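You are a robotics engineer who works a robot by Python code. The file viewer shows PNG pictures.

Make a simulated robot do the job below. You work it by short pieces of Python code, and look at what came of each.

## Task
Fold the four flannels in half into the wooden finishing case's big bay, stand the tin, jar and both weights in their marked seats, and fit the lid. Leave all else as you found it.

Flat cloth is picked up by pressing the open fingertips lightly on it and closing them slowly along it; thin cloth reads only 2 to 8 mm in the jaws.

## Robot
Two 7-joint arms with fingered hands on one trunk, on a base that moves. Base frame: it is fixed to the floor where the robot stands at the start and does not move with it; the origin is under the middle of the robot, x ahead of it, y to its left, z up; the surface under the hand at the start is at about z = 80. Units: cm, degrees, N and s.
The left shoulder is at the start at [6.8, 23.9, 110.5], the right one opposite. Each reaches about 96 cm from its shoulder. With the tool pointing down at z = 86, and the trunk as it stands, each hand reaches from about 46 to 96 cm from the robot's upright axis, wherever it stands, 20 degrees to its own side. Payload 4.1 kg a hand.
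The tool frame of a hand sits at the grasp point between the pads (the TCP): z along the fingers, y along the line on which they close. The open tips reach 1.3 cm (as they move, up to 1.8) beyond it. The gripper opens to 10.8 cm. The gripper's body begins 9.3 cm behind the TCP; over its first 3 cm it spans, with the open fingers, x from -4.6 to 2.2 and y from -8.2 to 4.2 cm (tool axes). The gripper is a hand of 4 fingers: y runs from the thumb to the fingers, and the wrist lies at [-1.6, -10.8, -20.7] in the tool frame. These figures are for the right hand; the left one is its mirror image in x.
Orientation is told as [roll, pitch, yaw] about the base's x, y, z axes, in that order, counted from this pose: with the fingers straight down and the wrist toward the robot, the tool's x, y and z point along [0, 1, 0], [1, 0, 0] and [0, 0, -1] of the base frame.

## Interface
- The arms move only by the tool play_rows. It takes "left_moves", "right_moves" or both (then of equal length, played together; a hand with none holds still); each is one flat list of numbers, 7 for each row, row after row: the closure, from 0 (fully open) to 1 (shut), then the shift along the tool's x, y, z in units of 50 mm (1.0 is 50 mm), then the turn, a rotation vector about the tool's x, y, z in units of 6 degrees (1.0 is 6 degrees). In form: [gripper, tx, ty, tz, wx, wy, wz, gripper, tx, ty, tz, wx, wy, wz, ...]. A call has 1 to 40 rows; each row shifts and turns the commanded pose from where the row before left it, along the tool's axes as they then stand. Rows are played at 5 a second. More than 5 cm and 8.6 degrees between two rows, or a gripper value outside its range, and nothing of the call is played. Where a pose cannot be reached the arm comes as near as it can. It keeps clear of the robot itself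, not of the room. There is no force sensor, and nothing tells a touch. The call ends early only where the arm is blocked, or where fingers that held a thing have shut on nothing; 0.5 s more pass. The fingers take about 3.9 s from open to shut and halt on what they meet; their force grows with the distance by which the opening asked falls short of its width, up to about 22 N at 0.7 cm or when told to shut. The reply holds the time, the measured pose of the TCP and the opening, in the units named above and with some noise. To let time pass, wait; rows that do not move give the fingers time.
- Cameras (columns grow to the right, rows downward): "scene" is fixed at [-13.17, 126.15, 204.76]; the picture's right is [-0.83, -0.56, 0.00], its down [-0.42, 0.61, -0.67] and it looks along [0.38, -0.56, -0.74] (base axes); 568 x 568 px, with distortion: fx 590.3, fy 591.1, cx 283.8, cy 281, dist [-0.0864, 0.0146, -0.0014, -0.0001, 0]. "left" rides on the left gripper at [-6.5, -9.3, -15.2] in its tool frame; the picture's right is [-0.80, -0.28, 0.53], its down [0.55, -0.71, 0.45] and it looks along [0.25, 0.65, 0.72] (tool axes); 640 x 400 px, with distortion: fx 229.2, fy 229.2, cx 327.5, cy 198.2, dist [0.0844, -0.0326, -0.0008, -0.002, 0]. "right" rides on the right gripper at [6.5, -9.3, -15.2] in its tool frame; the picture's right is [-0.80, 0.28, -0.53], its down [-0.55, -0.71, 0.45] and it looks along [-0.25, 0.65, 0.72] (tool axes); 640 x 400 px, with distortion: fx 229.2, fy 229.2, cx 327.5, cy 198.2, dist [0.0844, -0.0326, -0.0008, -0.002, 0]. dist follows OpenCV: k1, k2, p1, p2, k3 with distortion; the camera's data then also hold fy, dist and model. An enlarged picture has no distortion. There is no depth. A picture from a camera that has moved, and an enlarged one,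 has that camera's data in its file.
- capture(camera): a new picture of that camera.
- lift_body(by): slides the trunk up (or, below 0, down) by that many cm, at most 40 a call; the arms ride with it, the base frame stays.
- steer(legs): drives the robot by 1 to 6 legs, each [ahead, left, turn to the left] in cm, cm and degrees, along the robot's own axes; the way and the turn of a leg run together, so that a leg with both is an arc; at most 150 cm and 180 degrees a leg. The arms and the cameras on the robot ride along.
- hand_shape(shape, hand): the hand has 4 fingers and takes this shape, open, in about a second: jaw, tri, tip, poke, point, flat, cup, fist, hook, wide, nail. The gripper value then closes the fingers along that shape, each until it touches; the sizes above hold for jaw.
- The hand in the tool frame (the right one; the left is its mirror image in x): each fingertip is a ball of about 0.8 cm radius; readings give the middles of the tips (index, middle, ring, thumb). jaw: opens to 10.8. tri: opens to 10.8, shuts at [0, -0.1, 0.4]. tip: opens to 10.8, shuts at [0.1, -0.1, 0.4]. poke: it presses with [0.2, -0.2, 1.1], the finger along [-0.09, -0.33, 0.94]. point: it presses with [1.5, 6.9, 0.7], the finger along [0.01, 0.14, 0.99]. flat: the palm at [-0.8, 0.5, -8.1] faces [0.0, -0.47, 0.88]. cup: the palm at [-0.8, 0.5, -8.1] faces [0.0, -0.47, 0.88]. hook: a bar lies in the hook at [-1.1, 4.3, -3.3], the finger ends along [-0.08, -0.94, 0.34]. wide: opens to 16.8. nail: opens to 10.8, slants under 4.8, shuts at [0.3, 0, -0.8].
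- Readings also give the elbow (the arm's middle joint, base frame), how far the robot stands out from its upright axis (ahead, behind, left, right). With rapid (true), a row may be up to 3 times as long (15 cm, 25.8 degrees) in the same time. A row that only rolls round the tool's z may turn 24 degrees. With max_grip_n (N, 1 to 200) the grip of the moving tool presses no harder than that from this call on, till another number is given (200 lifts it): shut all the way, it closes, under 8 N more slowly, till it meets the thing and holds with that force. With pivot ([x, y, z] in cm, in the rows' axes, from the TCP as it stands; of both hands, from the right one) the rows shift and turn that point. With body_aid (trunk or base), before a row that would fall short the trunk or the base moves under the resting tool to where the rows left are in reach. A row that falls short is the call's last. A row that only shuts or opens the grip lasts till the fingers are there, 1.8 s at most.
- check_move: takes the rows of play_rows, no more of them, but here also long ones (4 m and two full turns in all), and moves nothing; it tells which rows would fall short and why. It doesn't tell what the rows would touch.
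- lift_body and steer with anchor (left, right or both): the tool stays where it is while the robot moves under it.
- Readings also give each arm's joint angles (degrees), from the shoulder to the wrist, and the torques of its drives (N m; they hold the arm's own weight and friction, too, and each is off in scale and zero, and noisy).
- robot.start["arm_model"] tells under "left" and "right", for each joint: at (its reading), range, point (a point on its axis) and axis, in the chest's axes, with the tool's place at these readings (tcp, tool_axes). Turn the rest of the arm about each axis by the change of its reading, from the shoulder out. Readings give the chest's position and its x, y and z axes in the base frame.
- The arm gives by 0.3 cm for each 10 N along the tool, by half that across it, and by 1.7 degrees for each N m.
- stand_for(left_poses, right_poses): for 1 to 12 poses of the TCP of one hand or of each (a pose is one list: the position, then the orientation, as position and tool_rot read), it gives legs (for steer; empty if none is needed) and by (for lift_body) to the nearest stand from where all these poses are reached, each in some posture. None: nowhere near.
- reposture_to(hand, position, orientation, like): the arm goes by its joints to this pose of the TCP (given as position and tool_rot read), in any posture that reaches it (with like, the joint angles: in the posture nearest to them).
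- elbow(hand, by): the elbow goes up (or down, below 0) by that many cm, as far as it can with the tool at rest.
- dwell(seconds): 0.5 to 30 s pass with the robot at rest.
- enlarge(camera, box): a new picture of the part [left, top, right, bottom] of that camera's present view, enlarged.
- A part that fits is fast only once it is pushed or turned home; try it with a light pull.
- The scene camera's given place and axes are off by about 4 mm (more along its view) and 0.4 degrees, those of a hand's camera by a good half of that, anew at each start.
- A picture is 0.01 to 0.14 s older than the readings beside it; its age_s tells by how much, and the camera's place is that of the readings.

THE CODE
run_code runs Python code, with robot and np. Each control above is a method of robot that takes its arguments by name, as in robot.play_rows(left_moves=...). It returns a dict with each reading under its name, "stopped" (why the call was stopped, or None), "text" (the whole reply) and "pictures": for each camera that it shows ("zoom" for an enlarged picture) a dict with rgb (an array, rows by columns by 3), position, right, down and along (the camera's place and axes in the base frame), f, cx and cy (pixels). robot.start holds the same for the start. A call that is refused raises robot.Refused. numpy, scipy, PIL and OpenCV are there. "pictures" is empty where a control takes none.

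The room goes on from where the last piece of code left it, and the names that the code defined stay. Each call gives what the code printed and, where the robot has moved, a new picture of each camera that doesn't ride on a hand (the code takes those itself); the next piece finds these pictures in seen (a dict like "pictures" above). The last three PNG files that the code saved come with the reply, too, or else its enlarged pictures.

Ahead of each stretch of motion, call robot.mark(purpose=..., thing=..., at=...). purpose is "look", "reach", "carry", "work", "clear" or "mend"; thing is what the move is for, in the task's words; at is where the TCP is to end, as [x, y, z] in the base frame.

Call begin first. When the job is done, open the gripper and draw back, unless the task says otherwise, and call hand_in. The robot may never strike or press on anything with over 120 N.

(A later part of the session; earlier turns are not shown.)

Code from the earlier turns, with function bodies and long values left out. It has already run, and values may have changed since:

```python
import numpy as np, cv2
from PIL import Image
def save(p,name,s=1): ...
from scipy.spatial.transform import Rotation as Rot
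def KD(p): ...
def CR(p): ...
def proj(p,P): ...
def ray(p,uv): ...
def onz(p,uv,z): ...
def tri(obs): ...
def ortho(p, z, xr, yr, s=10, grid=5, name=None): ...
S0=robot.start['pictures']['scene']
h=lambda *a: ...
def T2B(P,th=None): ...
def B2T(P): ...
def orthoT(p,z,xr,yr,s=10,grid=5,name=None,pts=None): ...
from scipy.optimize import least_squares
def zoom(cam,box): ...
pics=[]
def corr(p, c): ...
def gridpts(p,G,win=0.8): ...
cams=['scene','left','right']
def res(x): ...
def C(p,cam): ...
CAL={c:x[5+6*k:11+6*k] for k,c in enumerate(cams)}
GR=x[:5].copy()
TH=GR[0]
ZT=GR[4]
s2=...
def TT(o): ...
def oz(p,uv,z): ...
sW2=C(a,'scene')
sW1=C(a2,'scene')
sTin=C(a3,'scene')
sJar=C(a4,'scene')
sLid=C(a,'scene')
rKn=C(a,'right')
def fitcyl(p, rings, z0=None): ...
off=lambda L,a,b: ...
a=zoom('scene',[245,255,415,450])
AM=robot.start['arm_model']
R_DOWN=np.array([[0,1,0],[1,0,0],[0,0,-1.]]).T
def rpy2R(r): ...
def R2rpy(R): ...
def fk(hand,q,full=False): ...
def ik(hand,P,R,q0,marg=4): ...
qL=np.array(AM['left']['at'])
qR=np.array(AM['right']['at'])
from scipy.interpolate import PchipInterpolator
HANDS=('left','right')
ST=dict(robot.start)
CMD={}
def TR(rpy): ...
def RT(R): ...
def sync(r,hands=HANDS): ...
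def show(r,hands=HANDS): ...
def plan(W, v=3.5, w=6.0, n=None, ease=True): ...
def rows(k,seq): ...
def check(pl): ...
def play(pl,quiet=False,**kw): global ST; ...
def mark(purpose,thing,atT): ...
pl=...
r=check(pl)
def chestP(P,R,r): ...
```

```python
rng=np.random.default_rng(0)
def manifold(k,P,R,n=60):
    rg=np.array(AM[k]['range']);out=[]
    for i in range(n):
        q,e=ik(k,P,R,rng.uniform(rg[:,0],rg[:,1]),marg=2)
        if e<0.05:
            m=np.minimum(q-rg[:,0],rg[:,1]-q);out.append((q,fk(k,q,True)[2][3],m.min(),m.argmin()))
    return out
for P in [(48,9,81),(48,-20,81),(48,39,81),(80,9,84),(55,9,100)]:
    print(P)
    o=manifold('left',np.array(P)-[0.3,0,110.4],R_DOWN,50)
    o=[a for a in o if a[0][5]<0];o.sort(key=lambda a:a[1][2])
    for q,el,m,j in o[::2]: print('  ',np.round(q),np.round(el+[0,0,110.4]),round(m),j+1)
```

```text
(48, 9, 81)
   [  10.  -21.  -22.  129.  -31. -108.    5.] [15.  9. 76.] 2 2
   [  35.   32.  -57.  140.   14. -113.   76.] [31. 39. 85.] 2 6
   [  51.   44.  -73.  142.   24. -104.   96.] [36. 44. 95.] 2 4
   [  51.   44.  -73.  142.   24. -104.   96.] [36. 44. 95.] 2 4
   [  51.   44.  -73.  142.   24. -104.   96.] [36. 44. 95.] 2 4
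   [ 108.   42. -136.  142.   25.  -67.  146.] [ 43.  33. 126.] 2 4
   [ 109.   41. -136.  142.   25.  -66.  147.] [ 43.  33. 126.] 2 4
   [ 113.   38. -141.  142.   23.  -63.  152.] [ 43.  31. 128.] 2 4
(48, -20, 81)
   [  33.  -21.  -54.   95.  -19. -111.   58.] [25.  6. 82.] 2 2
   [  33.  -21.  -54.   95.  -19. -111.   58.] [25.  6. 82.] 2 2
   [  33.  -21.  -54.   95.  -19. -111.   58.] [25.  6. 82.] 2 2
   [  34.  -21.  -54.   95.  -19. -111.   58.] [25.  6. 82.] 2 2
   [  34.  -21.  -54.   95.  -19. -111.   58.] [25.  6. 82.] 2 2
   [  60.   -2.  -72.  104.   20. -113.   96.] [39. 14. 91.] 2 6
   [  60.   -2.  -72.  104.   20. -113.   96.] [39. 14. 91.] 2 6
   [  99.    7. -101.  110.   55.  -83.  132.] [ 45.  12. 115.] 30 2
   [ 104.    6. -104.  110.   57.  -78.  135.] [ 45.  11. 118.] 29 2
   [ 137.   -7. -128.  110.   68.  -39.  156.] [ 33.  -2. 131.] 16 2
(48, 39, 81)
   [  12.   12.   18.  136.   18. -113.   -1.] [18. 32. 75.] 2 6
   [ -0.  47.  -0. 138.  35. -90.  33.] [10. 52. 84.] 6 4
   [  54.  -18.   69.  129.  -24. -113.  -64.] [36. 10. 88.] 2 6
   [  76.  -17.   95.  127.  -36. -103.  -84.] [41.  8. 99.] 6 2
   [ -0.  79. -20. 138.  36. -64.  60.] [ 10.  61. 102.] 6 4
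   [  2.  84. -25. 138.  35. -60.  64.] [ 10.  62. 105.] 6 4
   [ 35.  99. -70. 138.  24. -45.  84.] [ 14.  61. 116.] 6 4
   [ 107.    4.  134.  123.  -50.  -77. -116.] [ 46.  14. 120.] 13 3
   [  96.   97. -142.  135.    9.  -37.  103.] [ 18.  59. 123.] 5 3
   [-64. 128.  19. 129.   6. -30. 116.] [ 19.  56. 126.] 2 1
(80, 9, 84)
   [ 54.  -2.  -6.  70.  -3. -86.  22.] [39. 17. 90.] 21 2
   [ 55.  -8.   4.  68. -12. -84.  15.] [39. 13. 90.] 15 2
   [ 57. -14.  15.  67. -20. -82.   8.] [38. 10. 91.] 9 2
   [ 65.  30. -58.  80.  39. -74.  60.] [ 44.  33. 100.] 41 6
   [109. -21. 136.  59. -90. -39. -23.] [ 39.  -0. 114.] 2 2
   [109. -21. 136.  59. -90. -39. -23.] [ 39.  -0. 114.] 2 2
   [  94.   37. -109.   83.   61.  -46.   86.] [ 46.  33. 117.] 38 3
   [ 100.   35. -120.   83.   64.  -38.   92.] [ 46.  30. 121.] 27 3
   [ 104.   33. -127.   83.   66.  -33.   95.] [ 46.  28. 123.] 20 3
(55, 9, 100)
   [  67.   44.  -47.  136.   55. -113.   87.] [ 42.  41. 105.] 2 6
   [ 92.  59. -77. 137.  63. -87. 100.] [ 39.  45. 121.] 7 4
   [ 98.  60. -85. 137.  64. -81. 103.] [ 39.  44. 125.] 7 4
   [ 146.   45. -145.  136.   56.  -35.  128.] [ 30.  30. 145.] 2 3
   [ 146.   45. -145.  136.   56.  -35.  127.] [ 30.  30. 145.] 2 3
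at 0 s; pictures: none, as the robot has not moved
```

```python
def simq(k,seq,r=None,q=None,step=3,shift=np.zeros(3)):
    r=r or ST;q=np.array(r[k+'_joint angles']) if q is None else q
    for i,(p,R,g) in enumerate(seq):
        q,e=ik(k,*chestP(p+shift,R,r),q)
        if i%step==0 or i==len(seq)-1: print('  ',k,i,np.round(q),round(e,2),B2T(np.array(r['chest axes']).T@fk(k,q,True)[2][3]+r['chest position']))
    return q
for back in [0,8]:
    sh=B2T([back,0,0])
    A=lambda *p:np.array(p)+sh
    pl=plan({'left':[(B2T([60,25,96]),[0,0,-16],.2),(B2T([58,-2,94]),[0,0,-8],.4),(A(37.3,-32.8,88),[0,0,0],.6),(A(37.3,-32.8,81.5),[0,0,0],.6)],
     'right':[(B2T([60,-12,102]),[0,0,-12],.2),(B2T([58,-28,96]),[0,0,-6],.4),(A(36.7,-51.2,88),[0,0,0],.6),(A(36.7,-51.2,81.5),[0,0,0],.6)]})
    print(back,len(pl['left']));check(pl);simq('left',pl['left'],step=5);simq('right',pl['right'],step=5)
```

```text
0 31
every row is in reach
left fingertips at the last pose, as now bent (base frame): [[50.9, -20.3, 81.2], [50.5, -18.5, 81.2], [50.0, -16.8, 81.6], [38.7, -22.2, 81.4]]
right fingertips at the last pose, as now bent (base frame): [[55.1, -36.5, 81.2], [55.7, -38.3, 81.2], [56.2, -40.0, 81.6], [43.8, -41.4, 81.4]]
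   left 0 [ -2.  70.  23. 135.  67. -88.  34.] 0.0 [25.38 55.48 98.44]
   left 5 [ 24.  68.  -5. 133.  58. -92.  47.] 0.0 [36.12 50.15 99.19]
   left 10 [  46.   52.  -28.  130.   48. -104.   60.] 0.0 [46.04 38.29 97.57]
   left 15 [  63.   39.  -51.  127.   44. -111.   84.] 0.0 [ 51.65  25.8  100.98]
   left 20 [  81.   23.  -70.  117.   51. -111.  111.] 0.0 [ 52.55  11.57 107.78]
   left 25 [  93.    2.  -81.  109.   62. -111.  137.] 0.0 [ 46.41  -2.73 111.29]
   left 30 [  88.   -0.  -89.  105.   56. -106.  139.] 0.0 [ 45.63  -3.19 107.23]
   right 0 [ 103.   31.  -66.   98. -109.   97.  -94.] 0.0 [ 36.46 -38.14 124.38]
   right 5 [  97.   45.  -65.  103. -110.   91. -104.] 0.0 [ 32.28 -46.76 122.64]
   right 10 [  89.   61.  -64.  108. -109.   81. -117.] 0.0 [ 24.41 -55.36 120.32]
   right 15 [  79.   75.  -63.  111. -106.   70. -130.] 0.0 [ 15.29 -60.54 118.74]
   right 20 [  69.   89.  -64.  114. -101.   56. -144.] 0.0 [  5.84 -62.72 118.58]
   right 25 [  57.  104.  -69.  118.  -93.   36. -161.] 0.0 [ -3.77 -61.93 120.95]
   right 30 [  52.   99.  -72.  116. -106.   30. -154.] 0.0 [ -1.59 -62.85 117.93]
8 29
every row is in reach
left fingertips at the last pose, as now bent (base frame): [[58.9, -20.3, 81.2], [58.5, -18.5, 81.2], [58.0, -16.8, 81.6], [46.8, -22.2, 81.4]]
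right fingertips at the last pose, as now bent (base frame): [[63.1, -36.4, 81.2], [63.7, -38.2, 81.2], [64.2, -39.9, 81.6], [51.8, -41.4, 81.4]]
   left 0 [ -2.  70.  23. 135.  67. -88.  34.] 0.0 [25.42 55.47 98.45]
   left 5 [ 26.  67.  -7. 132.  58. -93.  48.] 0.0 [36.82 49.57 99.06]
   left 10 [  47.   51.  -29.  130.   47. -105.   61.] 0.0 [46.53 37.31 97.45]
   left 15 [  65.   38.  -53.  127.   44. -111.   87.] 0.0 [ 52.03  24.68 101.77]
   left 20 [  82.   18.  -71.  112.   50. -111.  112.] 0.0 [ 51.6    8.13 107.64]
   left 25 [  84.    2.  -78.   96.   49. -108.  121.] 0.0 [ 46.51  -1.5  105.52]
   left 28 [  81.    1.  -83.   94.   46. -105.  123.] 0.0 [ 46.02  -1.33 103.15]
   right 0 [ 103.   31.  -66.   98. -109.   96.  -94.] 0.0 [ 36.45 -38.17 124.38]
   right 5 [  97.   45.  -65.  103. -110.   90. -104.] 0.0 [ 31.93 -47.29 122.51]
   right 10 [  88.   62.  -63.  108. -108.   81. -118.] 0.0 [ 23.72 -55.88 120.18]
   right 15 [  79.   77.  -63.  112. -105.   69. -130.] 0.0 [ 14.26 -60.91 118.72]
   right 20 [  67.   89.  -64.  110.  -98.   53. -151.] 0.0 [  5.43 -62.83 118.15]
   right 25 [  57.   92.  -68.  104.  -94.   38. -166.] 0.0 [  2.84 -63.26 116.17]
   right 28 [  54.   89.  -70.  102.  -98.   34. -164.] 0.0 [  3.79 -63.41 114.25]
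at 0 s; pictures: scene
```

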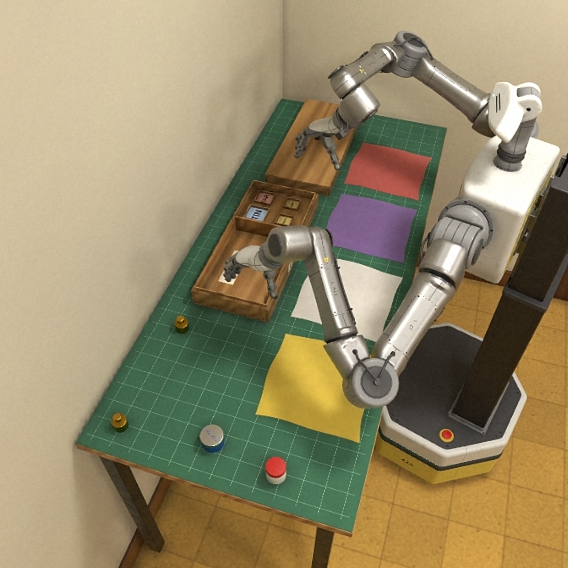

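```python
G0_=0.66
mark('reach','red flannel',[37.0,-42.2,84.5])
pl=plan({'left':[(B2T([60,25,97]),[0,0,-16],.2),(B2T([58,-2,95]),[0,0,-9],.45),([37.6,-32.0,89],[0,0,-2],G0_),([37.32,-33.0,84.5],[0,0,-2],G0_)],
     'right':[(B2T([60,-12,102]),[0,0,-12],.2),(B2T([58,-28,96]),[0,0,-7],.45),([37,-51.2,89],[0,0,-2],G0_),([36.73,-51.4,84.5],[0,0,-2],G0_)]})
r=check(pl)
if 'every row' in r['text']:
    play(pl)
def cap(cam): 
    p=robot.capture(camera=cam)['pictures'][cam];return C(p,cam)
def Z(cam,box): return C(zoom(cam,box),cam)
def both(name='h.png'):
    a,b=cap('left'),cap('right');Image.fromarray(np.vstack([a['rgb'],b['rgb']])).resize((960,1200),Image.LANCZOS).save(name);return a,b
l,rr=both()
s=Z('scene',[320,100,460,240]);save(s,'a.png',2)
```

```text
every row is in reach
left fingertips at the last pose, as now bent (base frame): [[51.0, -20.7, 84.2], [50.7, -18.9, 84.2], [50.2, -17.1, 84.6], [38.8, -22.2, 84.4]]
right fingertips at the last pose, as now bent (base frame): [[55.3, -36.8, 84.2], [55.8, -38.7, 84.2], [56.3, -40.4, 84.6], [43.8, -41.4, 84.4]]
t 7.2 stopped None base [-0.14 -0.01] -16.22 chest z 110.51
left T [ 37.15 -32.99  84.61] [-0.1   0.   -2.02] cmd [ 37.32 -33.    84.5 ] w 3.67 elbow [ 45.01  -4.24 116.9 ]
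   q [103.0, 2.3, -93.3, 109.2, 66.6, -95.1, 144.2] tq [17.21, 8.15, 6.24, 0.14, -0.95, -0.35, -0.18]
   tips [[-0.8, 2.61, 0.41], [0.99, 2.61, 0.47], [2.7, 2.54, 0.04], [0.21, -2.65, 0.38]]
right T [ 36.7  -51.53  84.57] [ 0.    0.   -2.12] cmd [ 36.73 -51.4   84.5 ] w 3.67 elbow [ -2.84 -62.39 119.5 ]
   q [53.1, 101.6, -69.8, 118.3, -103.5, 33.2, -152.3] tq [11.35, 16.29, 9.71, -1.31, 0.91, -0.44, -0.05]
   tips [[0.83, 2.56, 0.47], [-0.95, 2.62, 0.42], [-2.78, 2.71, 0.04], [-0.25, -2.6, 0.32]]
at 7 s; pictures: scene, h.png, a.png
```

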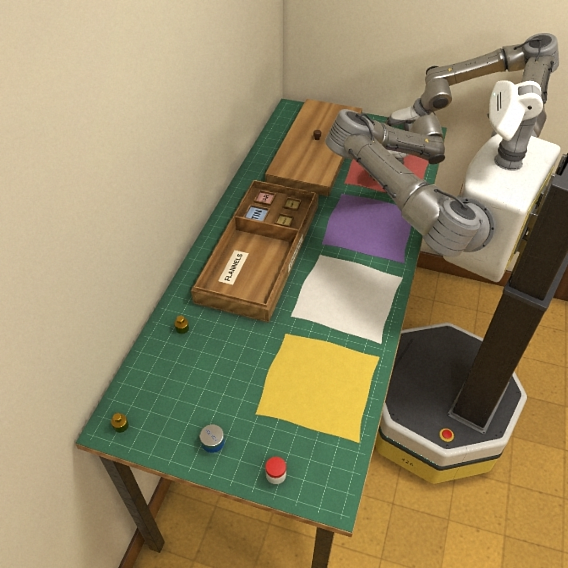

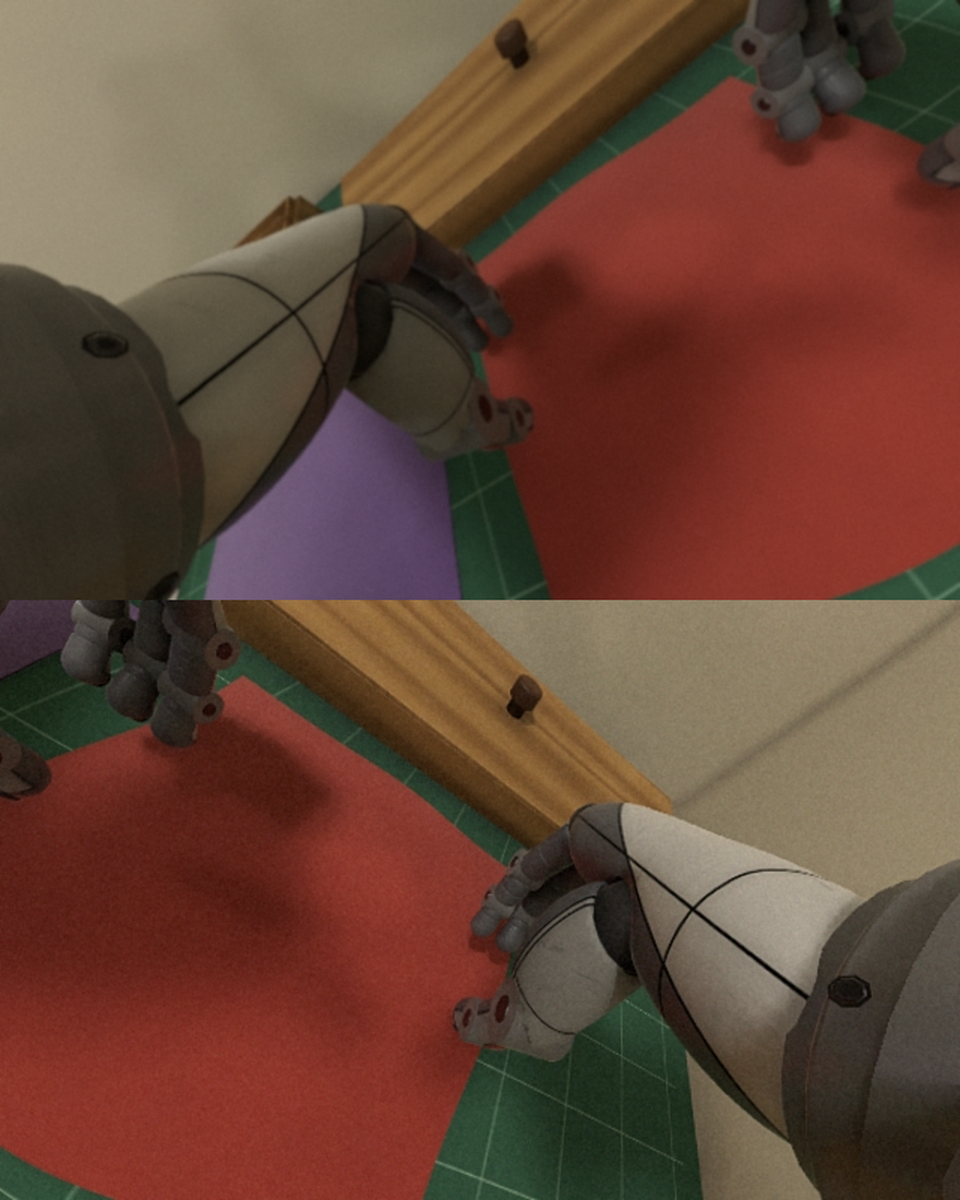

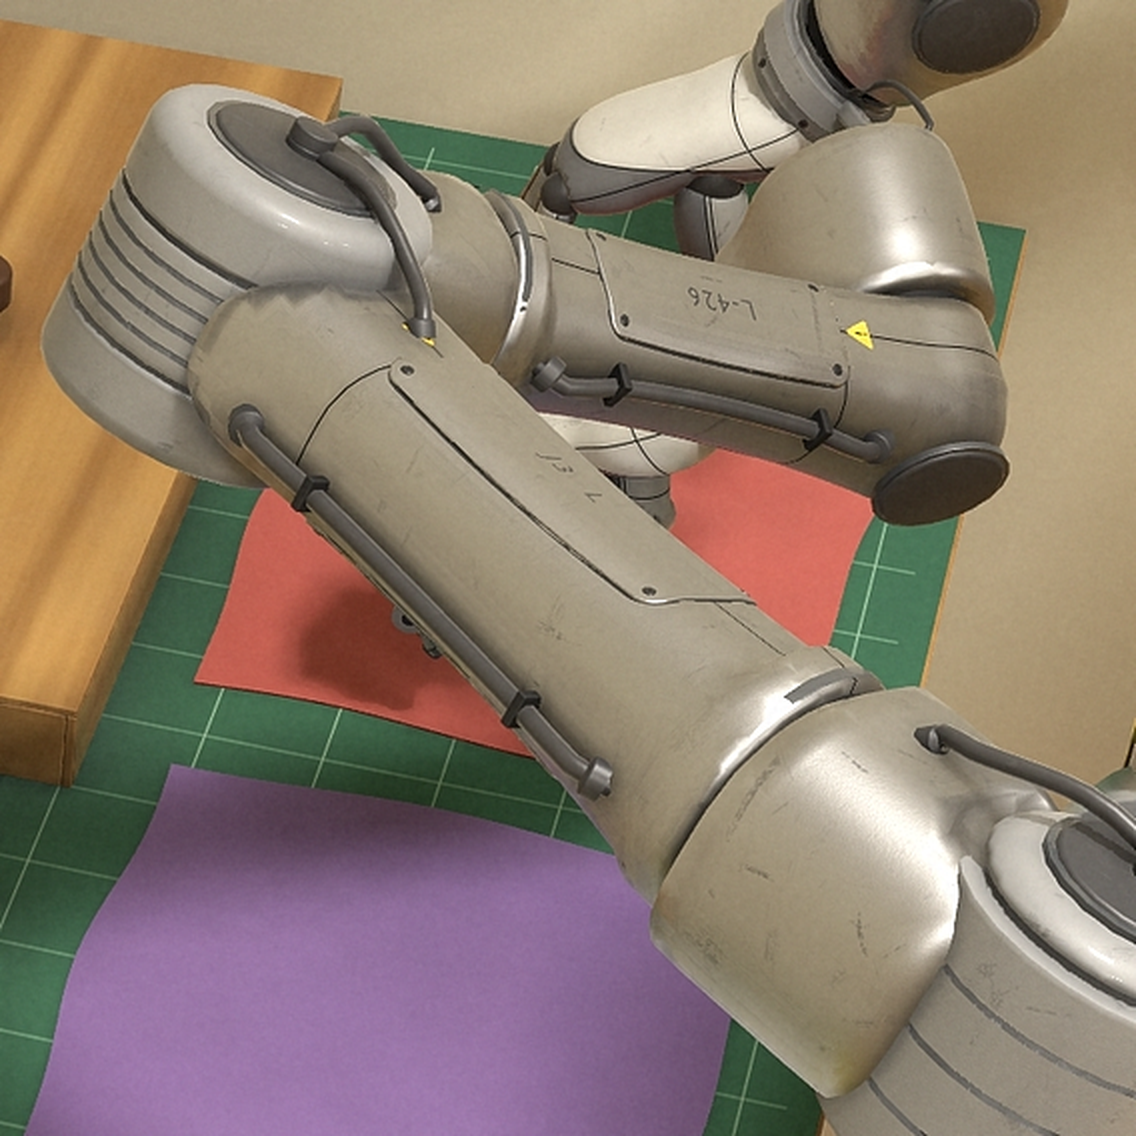

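```python
new=[]
for cam,bs in (('left',[[230,170,430,400],[280,20,520,180],[440,0,640,130],[480,300,640,400]]),('right',[[230,220,480,400],[0,0,240,150],[160,40,400,190],[0,300,160,400]])):
    for b in bs:
        p=zoom(cam,b);p['g']=gridpts(C(p,cam),GR,0.8);print(cam,len(p['g']));new.append(p)
pics+=new
def recal():
    global CAL,GR,ZT,xcal
    x0=np.r_[GR[:3],GR[4],*[CAL[c] for c in cams]]
    f2=least_squares(lambda x:res(np.r_[x[:3],5,x[3:]]),x0,loss='soft_l1')
    x=np.r_[f2.x[:3],5,f2.x[3:]];print(np.round(x,3).tolist(),np.median(abs(f2.fun))*0.1,np.sqrt(np.diag(np.linalg.inv(f2.jac.T@f2.jac)))[:4])
    return x
xc=recal()
sW=Z('scene',[270,245,420,395]);sY=Z('scene',[245,315,395,465]);sL=Z('scene',[255,90,375,210])
save(sW,'a.png',2);save(sY,'b.png',2);save(sL,'c.png',2)
```

```text
left 6
left 11
left 10
left 0
right 44
right 8
right 12
right 0
[16.152, 48.308, -1.925, 5.0, 79.772, 0.691, 0.317, -1.072, 0.231, -0.257, -0.081, 0.03, 0.411, -0.144, 0.025, 0.032, -0.372, -0.077, 0.427, -0.416, -0.06, 0.091, -0.21] 0.03147187393467448 [0.05 0.1  0.18 0.21]
at 7 s; pictures: a.png, b.png, c.png
```

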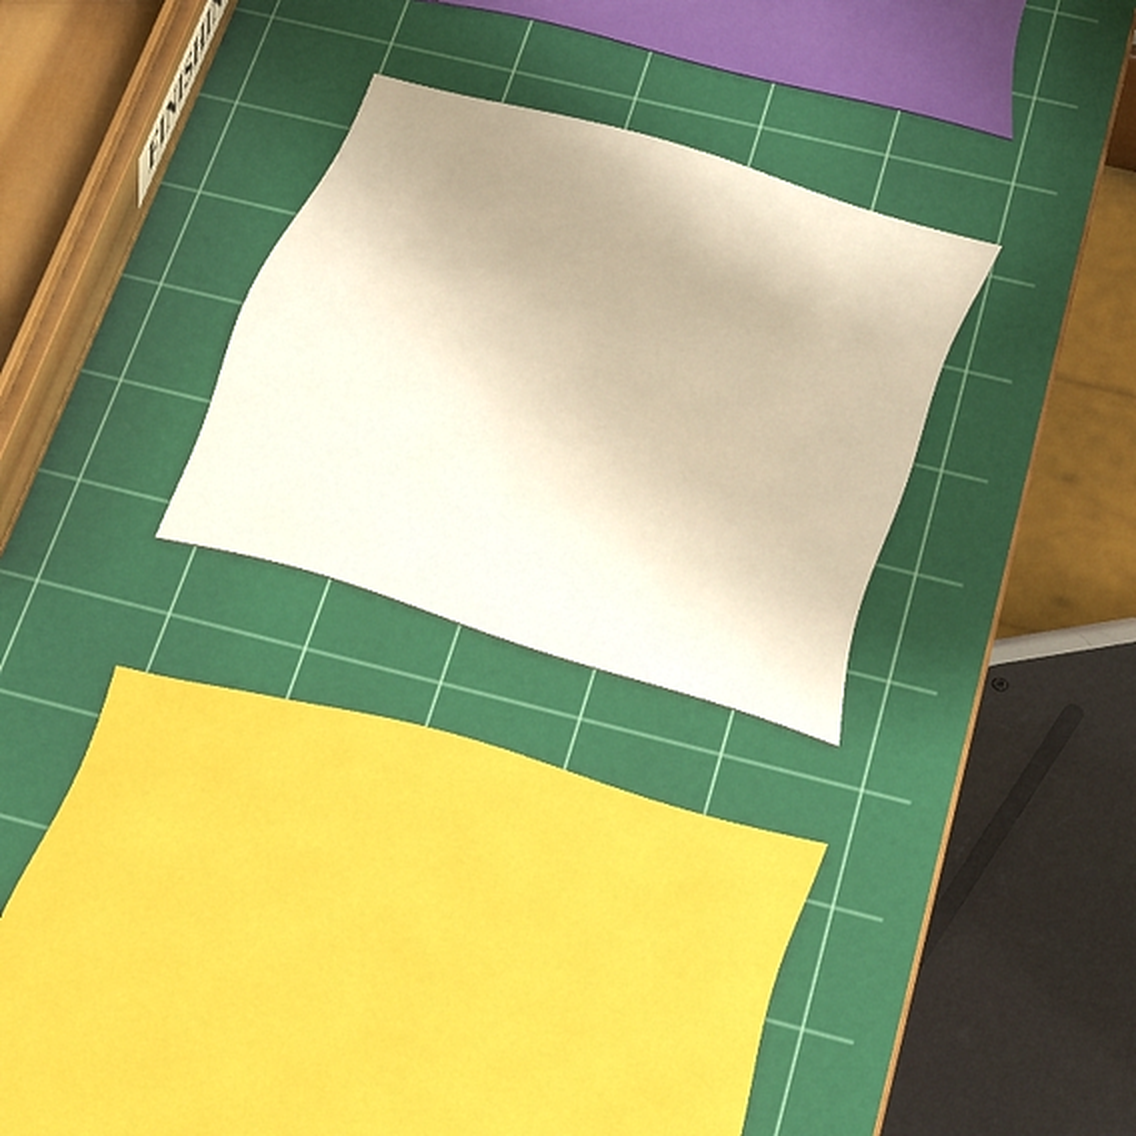

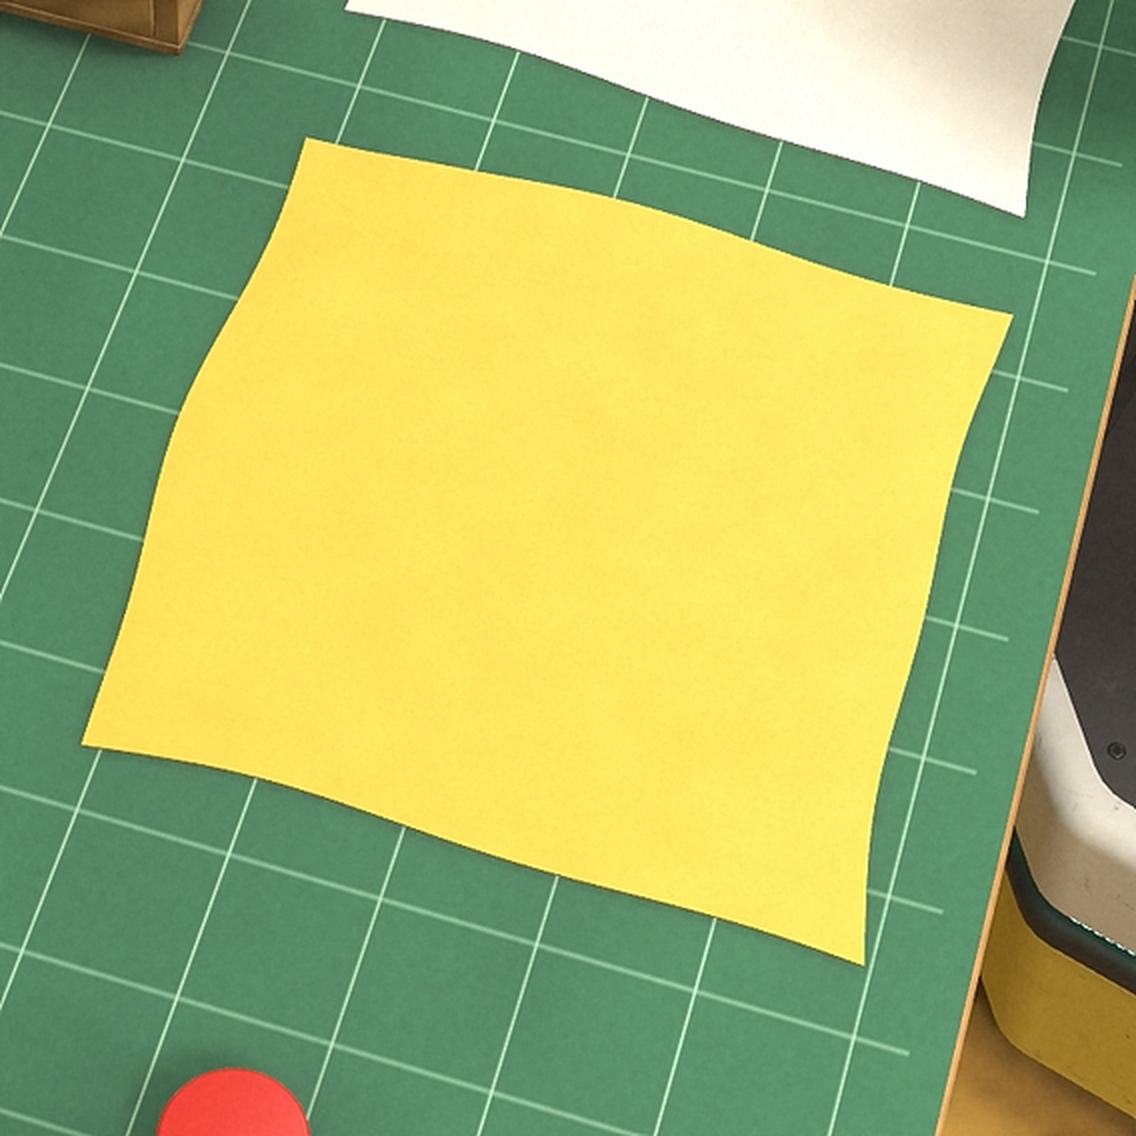

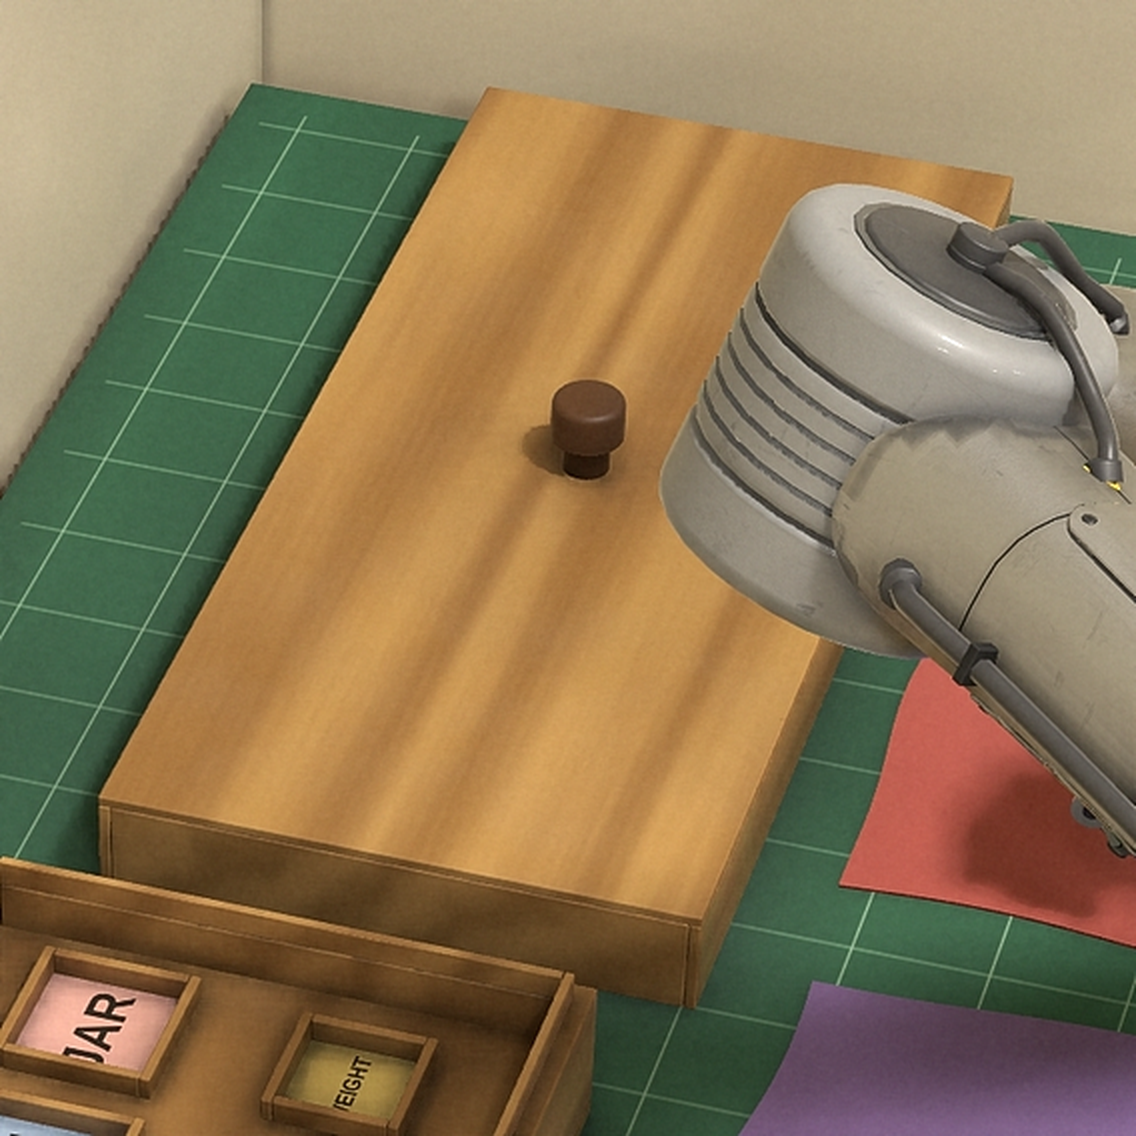

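```python
print('white',oz(sW,[h(156,538),h(375,73),h(1002,246),h(839,746)],ZT+.15))
print('yellow',oz(sY,[h(81,744),h(305,138),h(1014,314),h(864,966)],ZT+.15))
mark('reach','red flannel',[37.0,-42.2,81.0])
def at(k,du=0,dv=0,dz=0,z=None,g=None,o=None):
    p=B2T(CMD[k][0])+[du,dv,dz]
    if z is not None: p[2]=z
    return (p,RT(CMD[k][1]) if o is None else o,CMD[k][2] if g is None else g)
r=play(plan({k:[at(k,du=.15,z=81.0)] for k in HANDS},n=6))
l,rr=both()
```

```text
white [[50.27 29.69 79.86]
 [48.98  4.63 79.86]
 [23.71  6.21 79.86]
 [24.98 31.23 79.86]]
yellow [[49.46 60.63 79.86]
 [49.93 35.62 79.86]
 [24.52 35.34 79.86]
 [24.07 60.46 79.86]]
t 8.5 stopped None base [-0.14 -0.01] -16.22 chest z 110.38
left T [ 37.3  -33.    81.36] [-0.1  -0.1  -2.02] cmd [ 37.47 -33.    81.  ] w 3.7 elbow [ 44.87  -4.72 115.  ]
   q [101.1, 0.7, -96.9, 107.5, 64.1, -93.0, 145.3] tq [15.11, 6.06, 4.73, 0.66, -0.5, -0.02, -0.18]
   tips [[-0.78, 2.51, 0.4], [0.99, 2.61, 0.47], [2.7, 2.54, 0.04], [0.21, -2.65, 0.38]]
right T [ 36.87 -51.52  81.34] [ 0.   -0.1  -2.12] cmd [ 36.88 -51.4   81.  ] w 3.67 elbow [ -1.62 -62.85 117.9 ]
   q [50.7, 98.8, -70.4, 117.2, -109.3, 31.4, -148.6] tq [10.52, 15.33, 6.2, -1.27, 0.45, -0.2, -0.16]
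   tips [[0.83, 2.48, 0.42], [-0.95, 2.62, 0.42], [-2.78, 2.71, 0.04], [-0.17, -2.7, 0.37]]
at 9 s; pictures: scene, h.png
```

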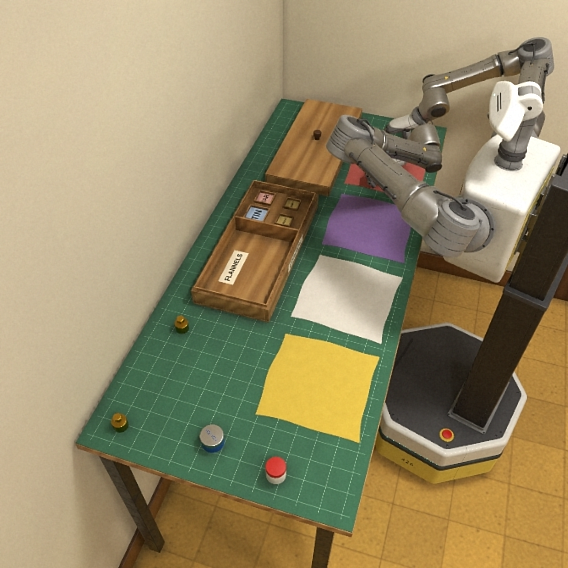

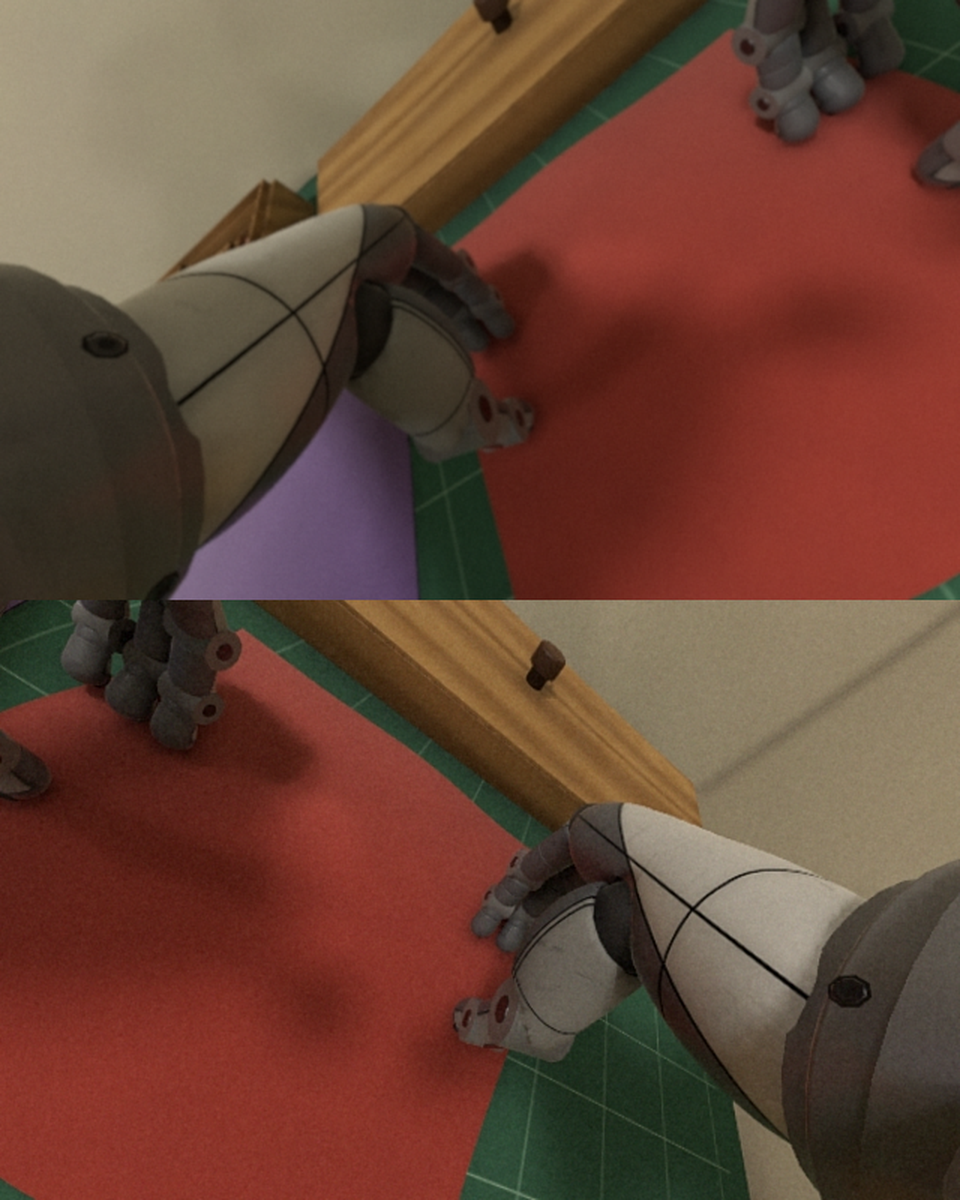

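```python
mark('work','red flannel',[37.2,-42.2,81.2])
r=play(plan({k:[at(k,g=1.0)] for k in HANDS},n=10,ease=False))
l,rr=both()
a=Z('left',[400,0,640,150]);b=Z('right',[0,0,240,150]);Image.fromarray(np.vstack([a['rgb'],b['rgb']])).save('a.png')
```

```text
t 14.1 stopped None base [-0.14 -0.01] -16.22 chest z 110.36
left T [ 37.21 -32.93  81.37] [-0.1  -0.1  -2.02] cmd [ 37.47 -33.    81.  ] w 0.0 elbow [ 44.87  -4.72 115.  ]
   q [101.1, 0.8, -96.9, 107.6, 64.0, -93.0, 145.4] tq [15.25, 7.05, 4.76, 0.06, -0.85, 0.17, -0.09]
   tips [[-0.92, 0.41, 0.42], [1.04, -0.16, 0.2], [2.7, 0.07, 0.1], [-0.23, -0.09, 0.29]]
right T [ 36.8  -51.69  81.37] [-0.1  -0.1  -2.32] cmd [ 36.88 -51.4   81.  ] w 0.0 elbow [ -1.72 -62.82 117.8 ]
   q [50.7, 98.8, -70.5, 116.9, -109.1, 31.3, -148.8] tq [9.0, 11.85, 6.75, 2.2, 1.31, -0.45, 0.01]
   tips [[1.08, 0.47, 0.47], [-0.95, -0.38, 0.04], [-2.67, -0.02, 0.01], [0.19, 0.0, 0.33]]
at 18 s; pictures: scene, h.png, a.png
```

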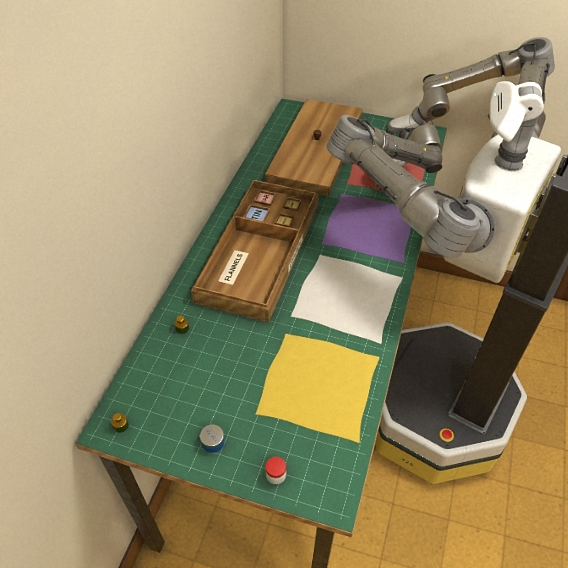

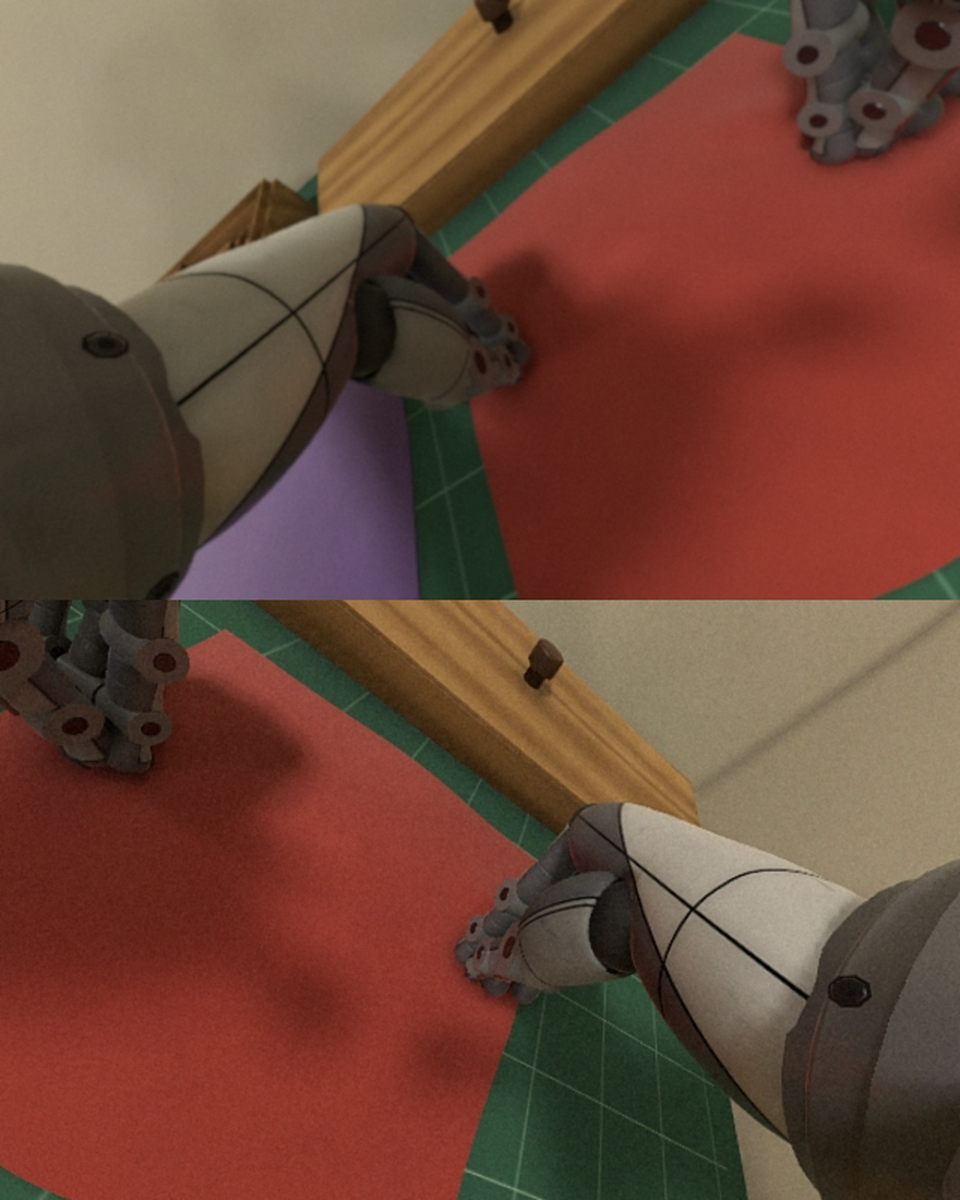

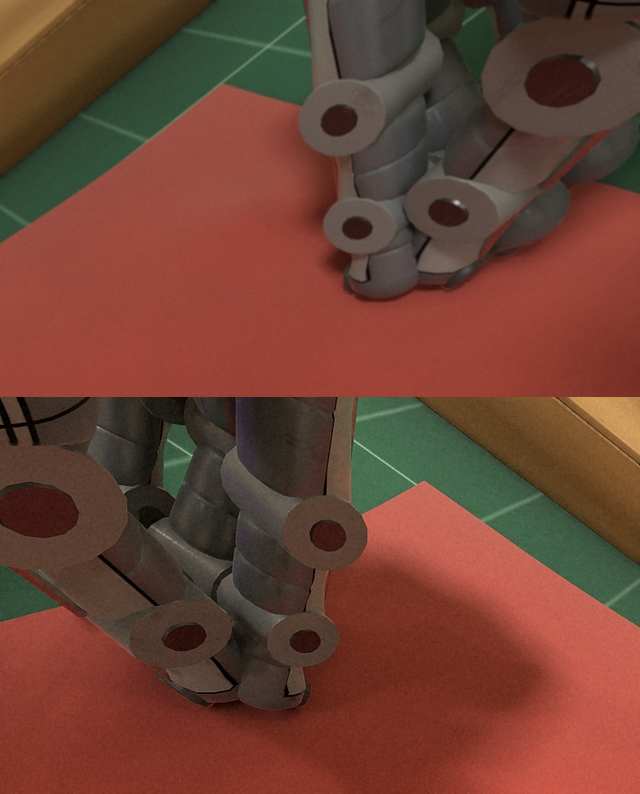

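```python
mark('carry','red flannel',[37.2,-42.2,84.0])
r=play(plan({k:[at(k,z=84)] for k in HANDS},n=5))
l,rr=both()
a=Z('left',[400,0,640,150]);b=Z('right',[0,0,240,150]);Image.fromarray(np.vstack([a['rgb'],b['rgb']])).save('a.png')
```

```text
t 19.9 stopped None base [-0.14 -0.01] -16.22 chest z 110.36
left T [ 37.3  -33.07  84.17] [-0.1   0.   -2.02] cmd [ 37.47 -33.    84.  ] w 0.0 elbow [ 44.98  -4.34 116.6 ]
   q [102.9, 2.2, -93.7, 108.8, 66.4, -94.6, 144.1] tq [16.65, 7.92, 6.02, 0.06, -0.99, -0.3, -0.18]
   tips [[-1.02, 0.58, 0.45], [1.07, 0.02, 0.21], [2.72, 0.37, -0.01], [-0.15, -0.3, 0.26]]
right T [ 36.8  -51.54  84.12] [ 0.    0.   -2.12] cmd [ 36.88 -51.4   84.  ] w 0.0 elbow [ -2.65 -62.45 119.1 ]
   q [52.4, 101.1, -69.1, 118.1, -104.1, 33.2, -152.0] tq [11.49, 15.9, 9.53, -2.72, 0.91, -0.31, -0.18]
   tips [[0.92, 0.45, 0.57], [-1.06, 0.3, 0.31], [-2.71, 0.34, 0.07], [0.24, -0.52, 0.2]]
at 20 s; pictures: scene, h.png, a.png
```

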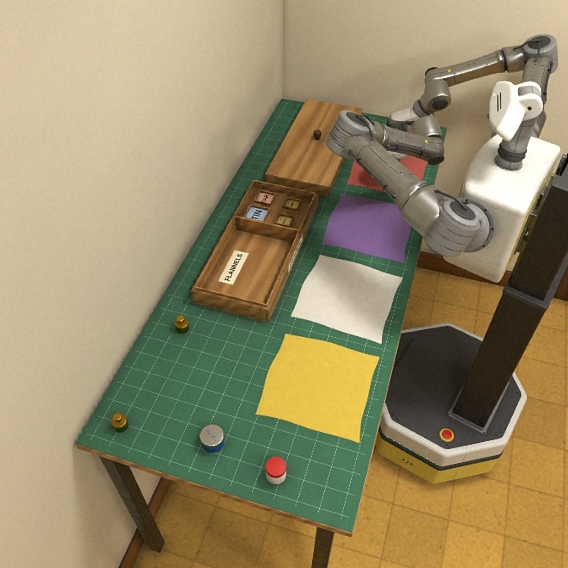

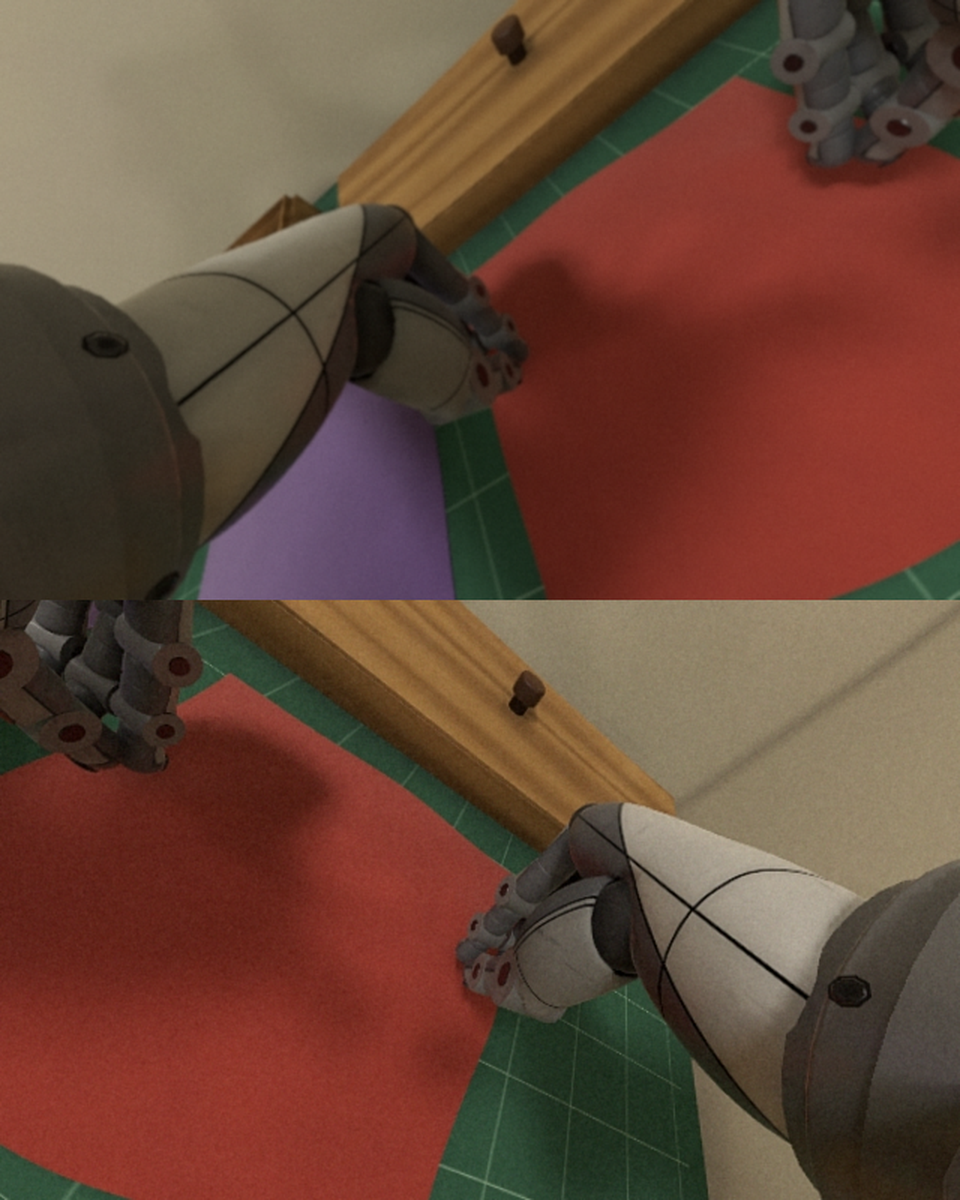

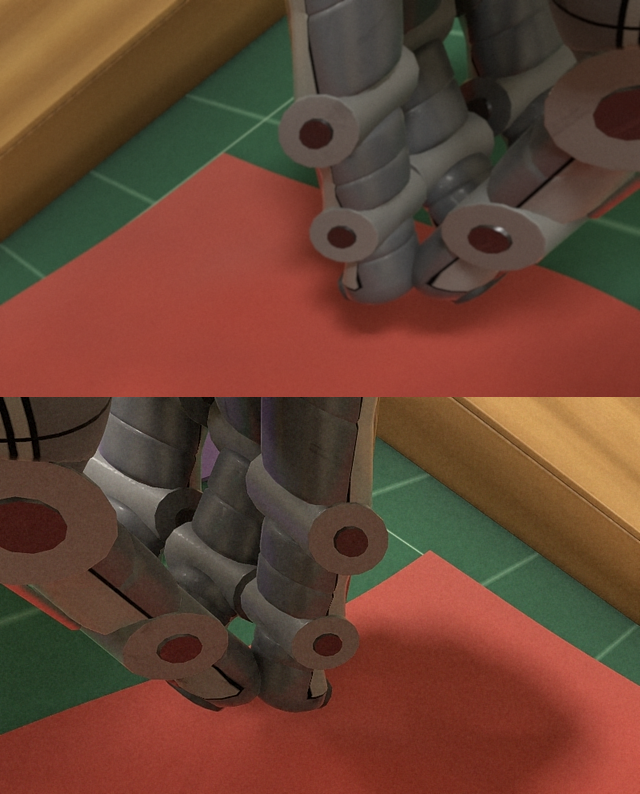

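```python
a=orthoT(l,ZT+.2,(18,56),(-62,-22),15,5,'a.png');b=orthoT(rr,ZT+.2,(18,56),(-62,-22),15,5,'b.png');c=orthoT(Z('scene',[335,130,445,240]),ZT+.2,(18,56),(-62,-22),15,5,'c.png')
d=orthoT(s2,ZT+.2,(18,56),(-62,-22),15,5,'d.png')
ims=[np.array(Image.open(n+'.png')) for n in 'abcd']
Image.fromarray(np.vstack([np.hstack(ims[:2]),np.hstack(ims[2:])])).save('o.png')
import os
for n in 'abcd': os.remove(n+'.png')
```

```text
at 20 s; pictures: o.png
```

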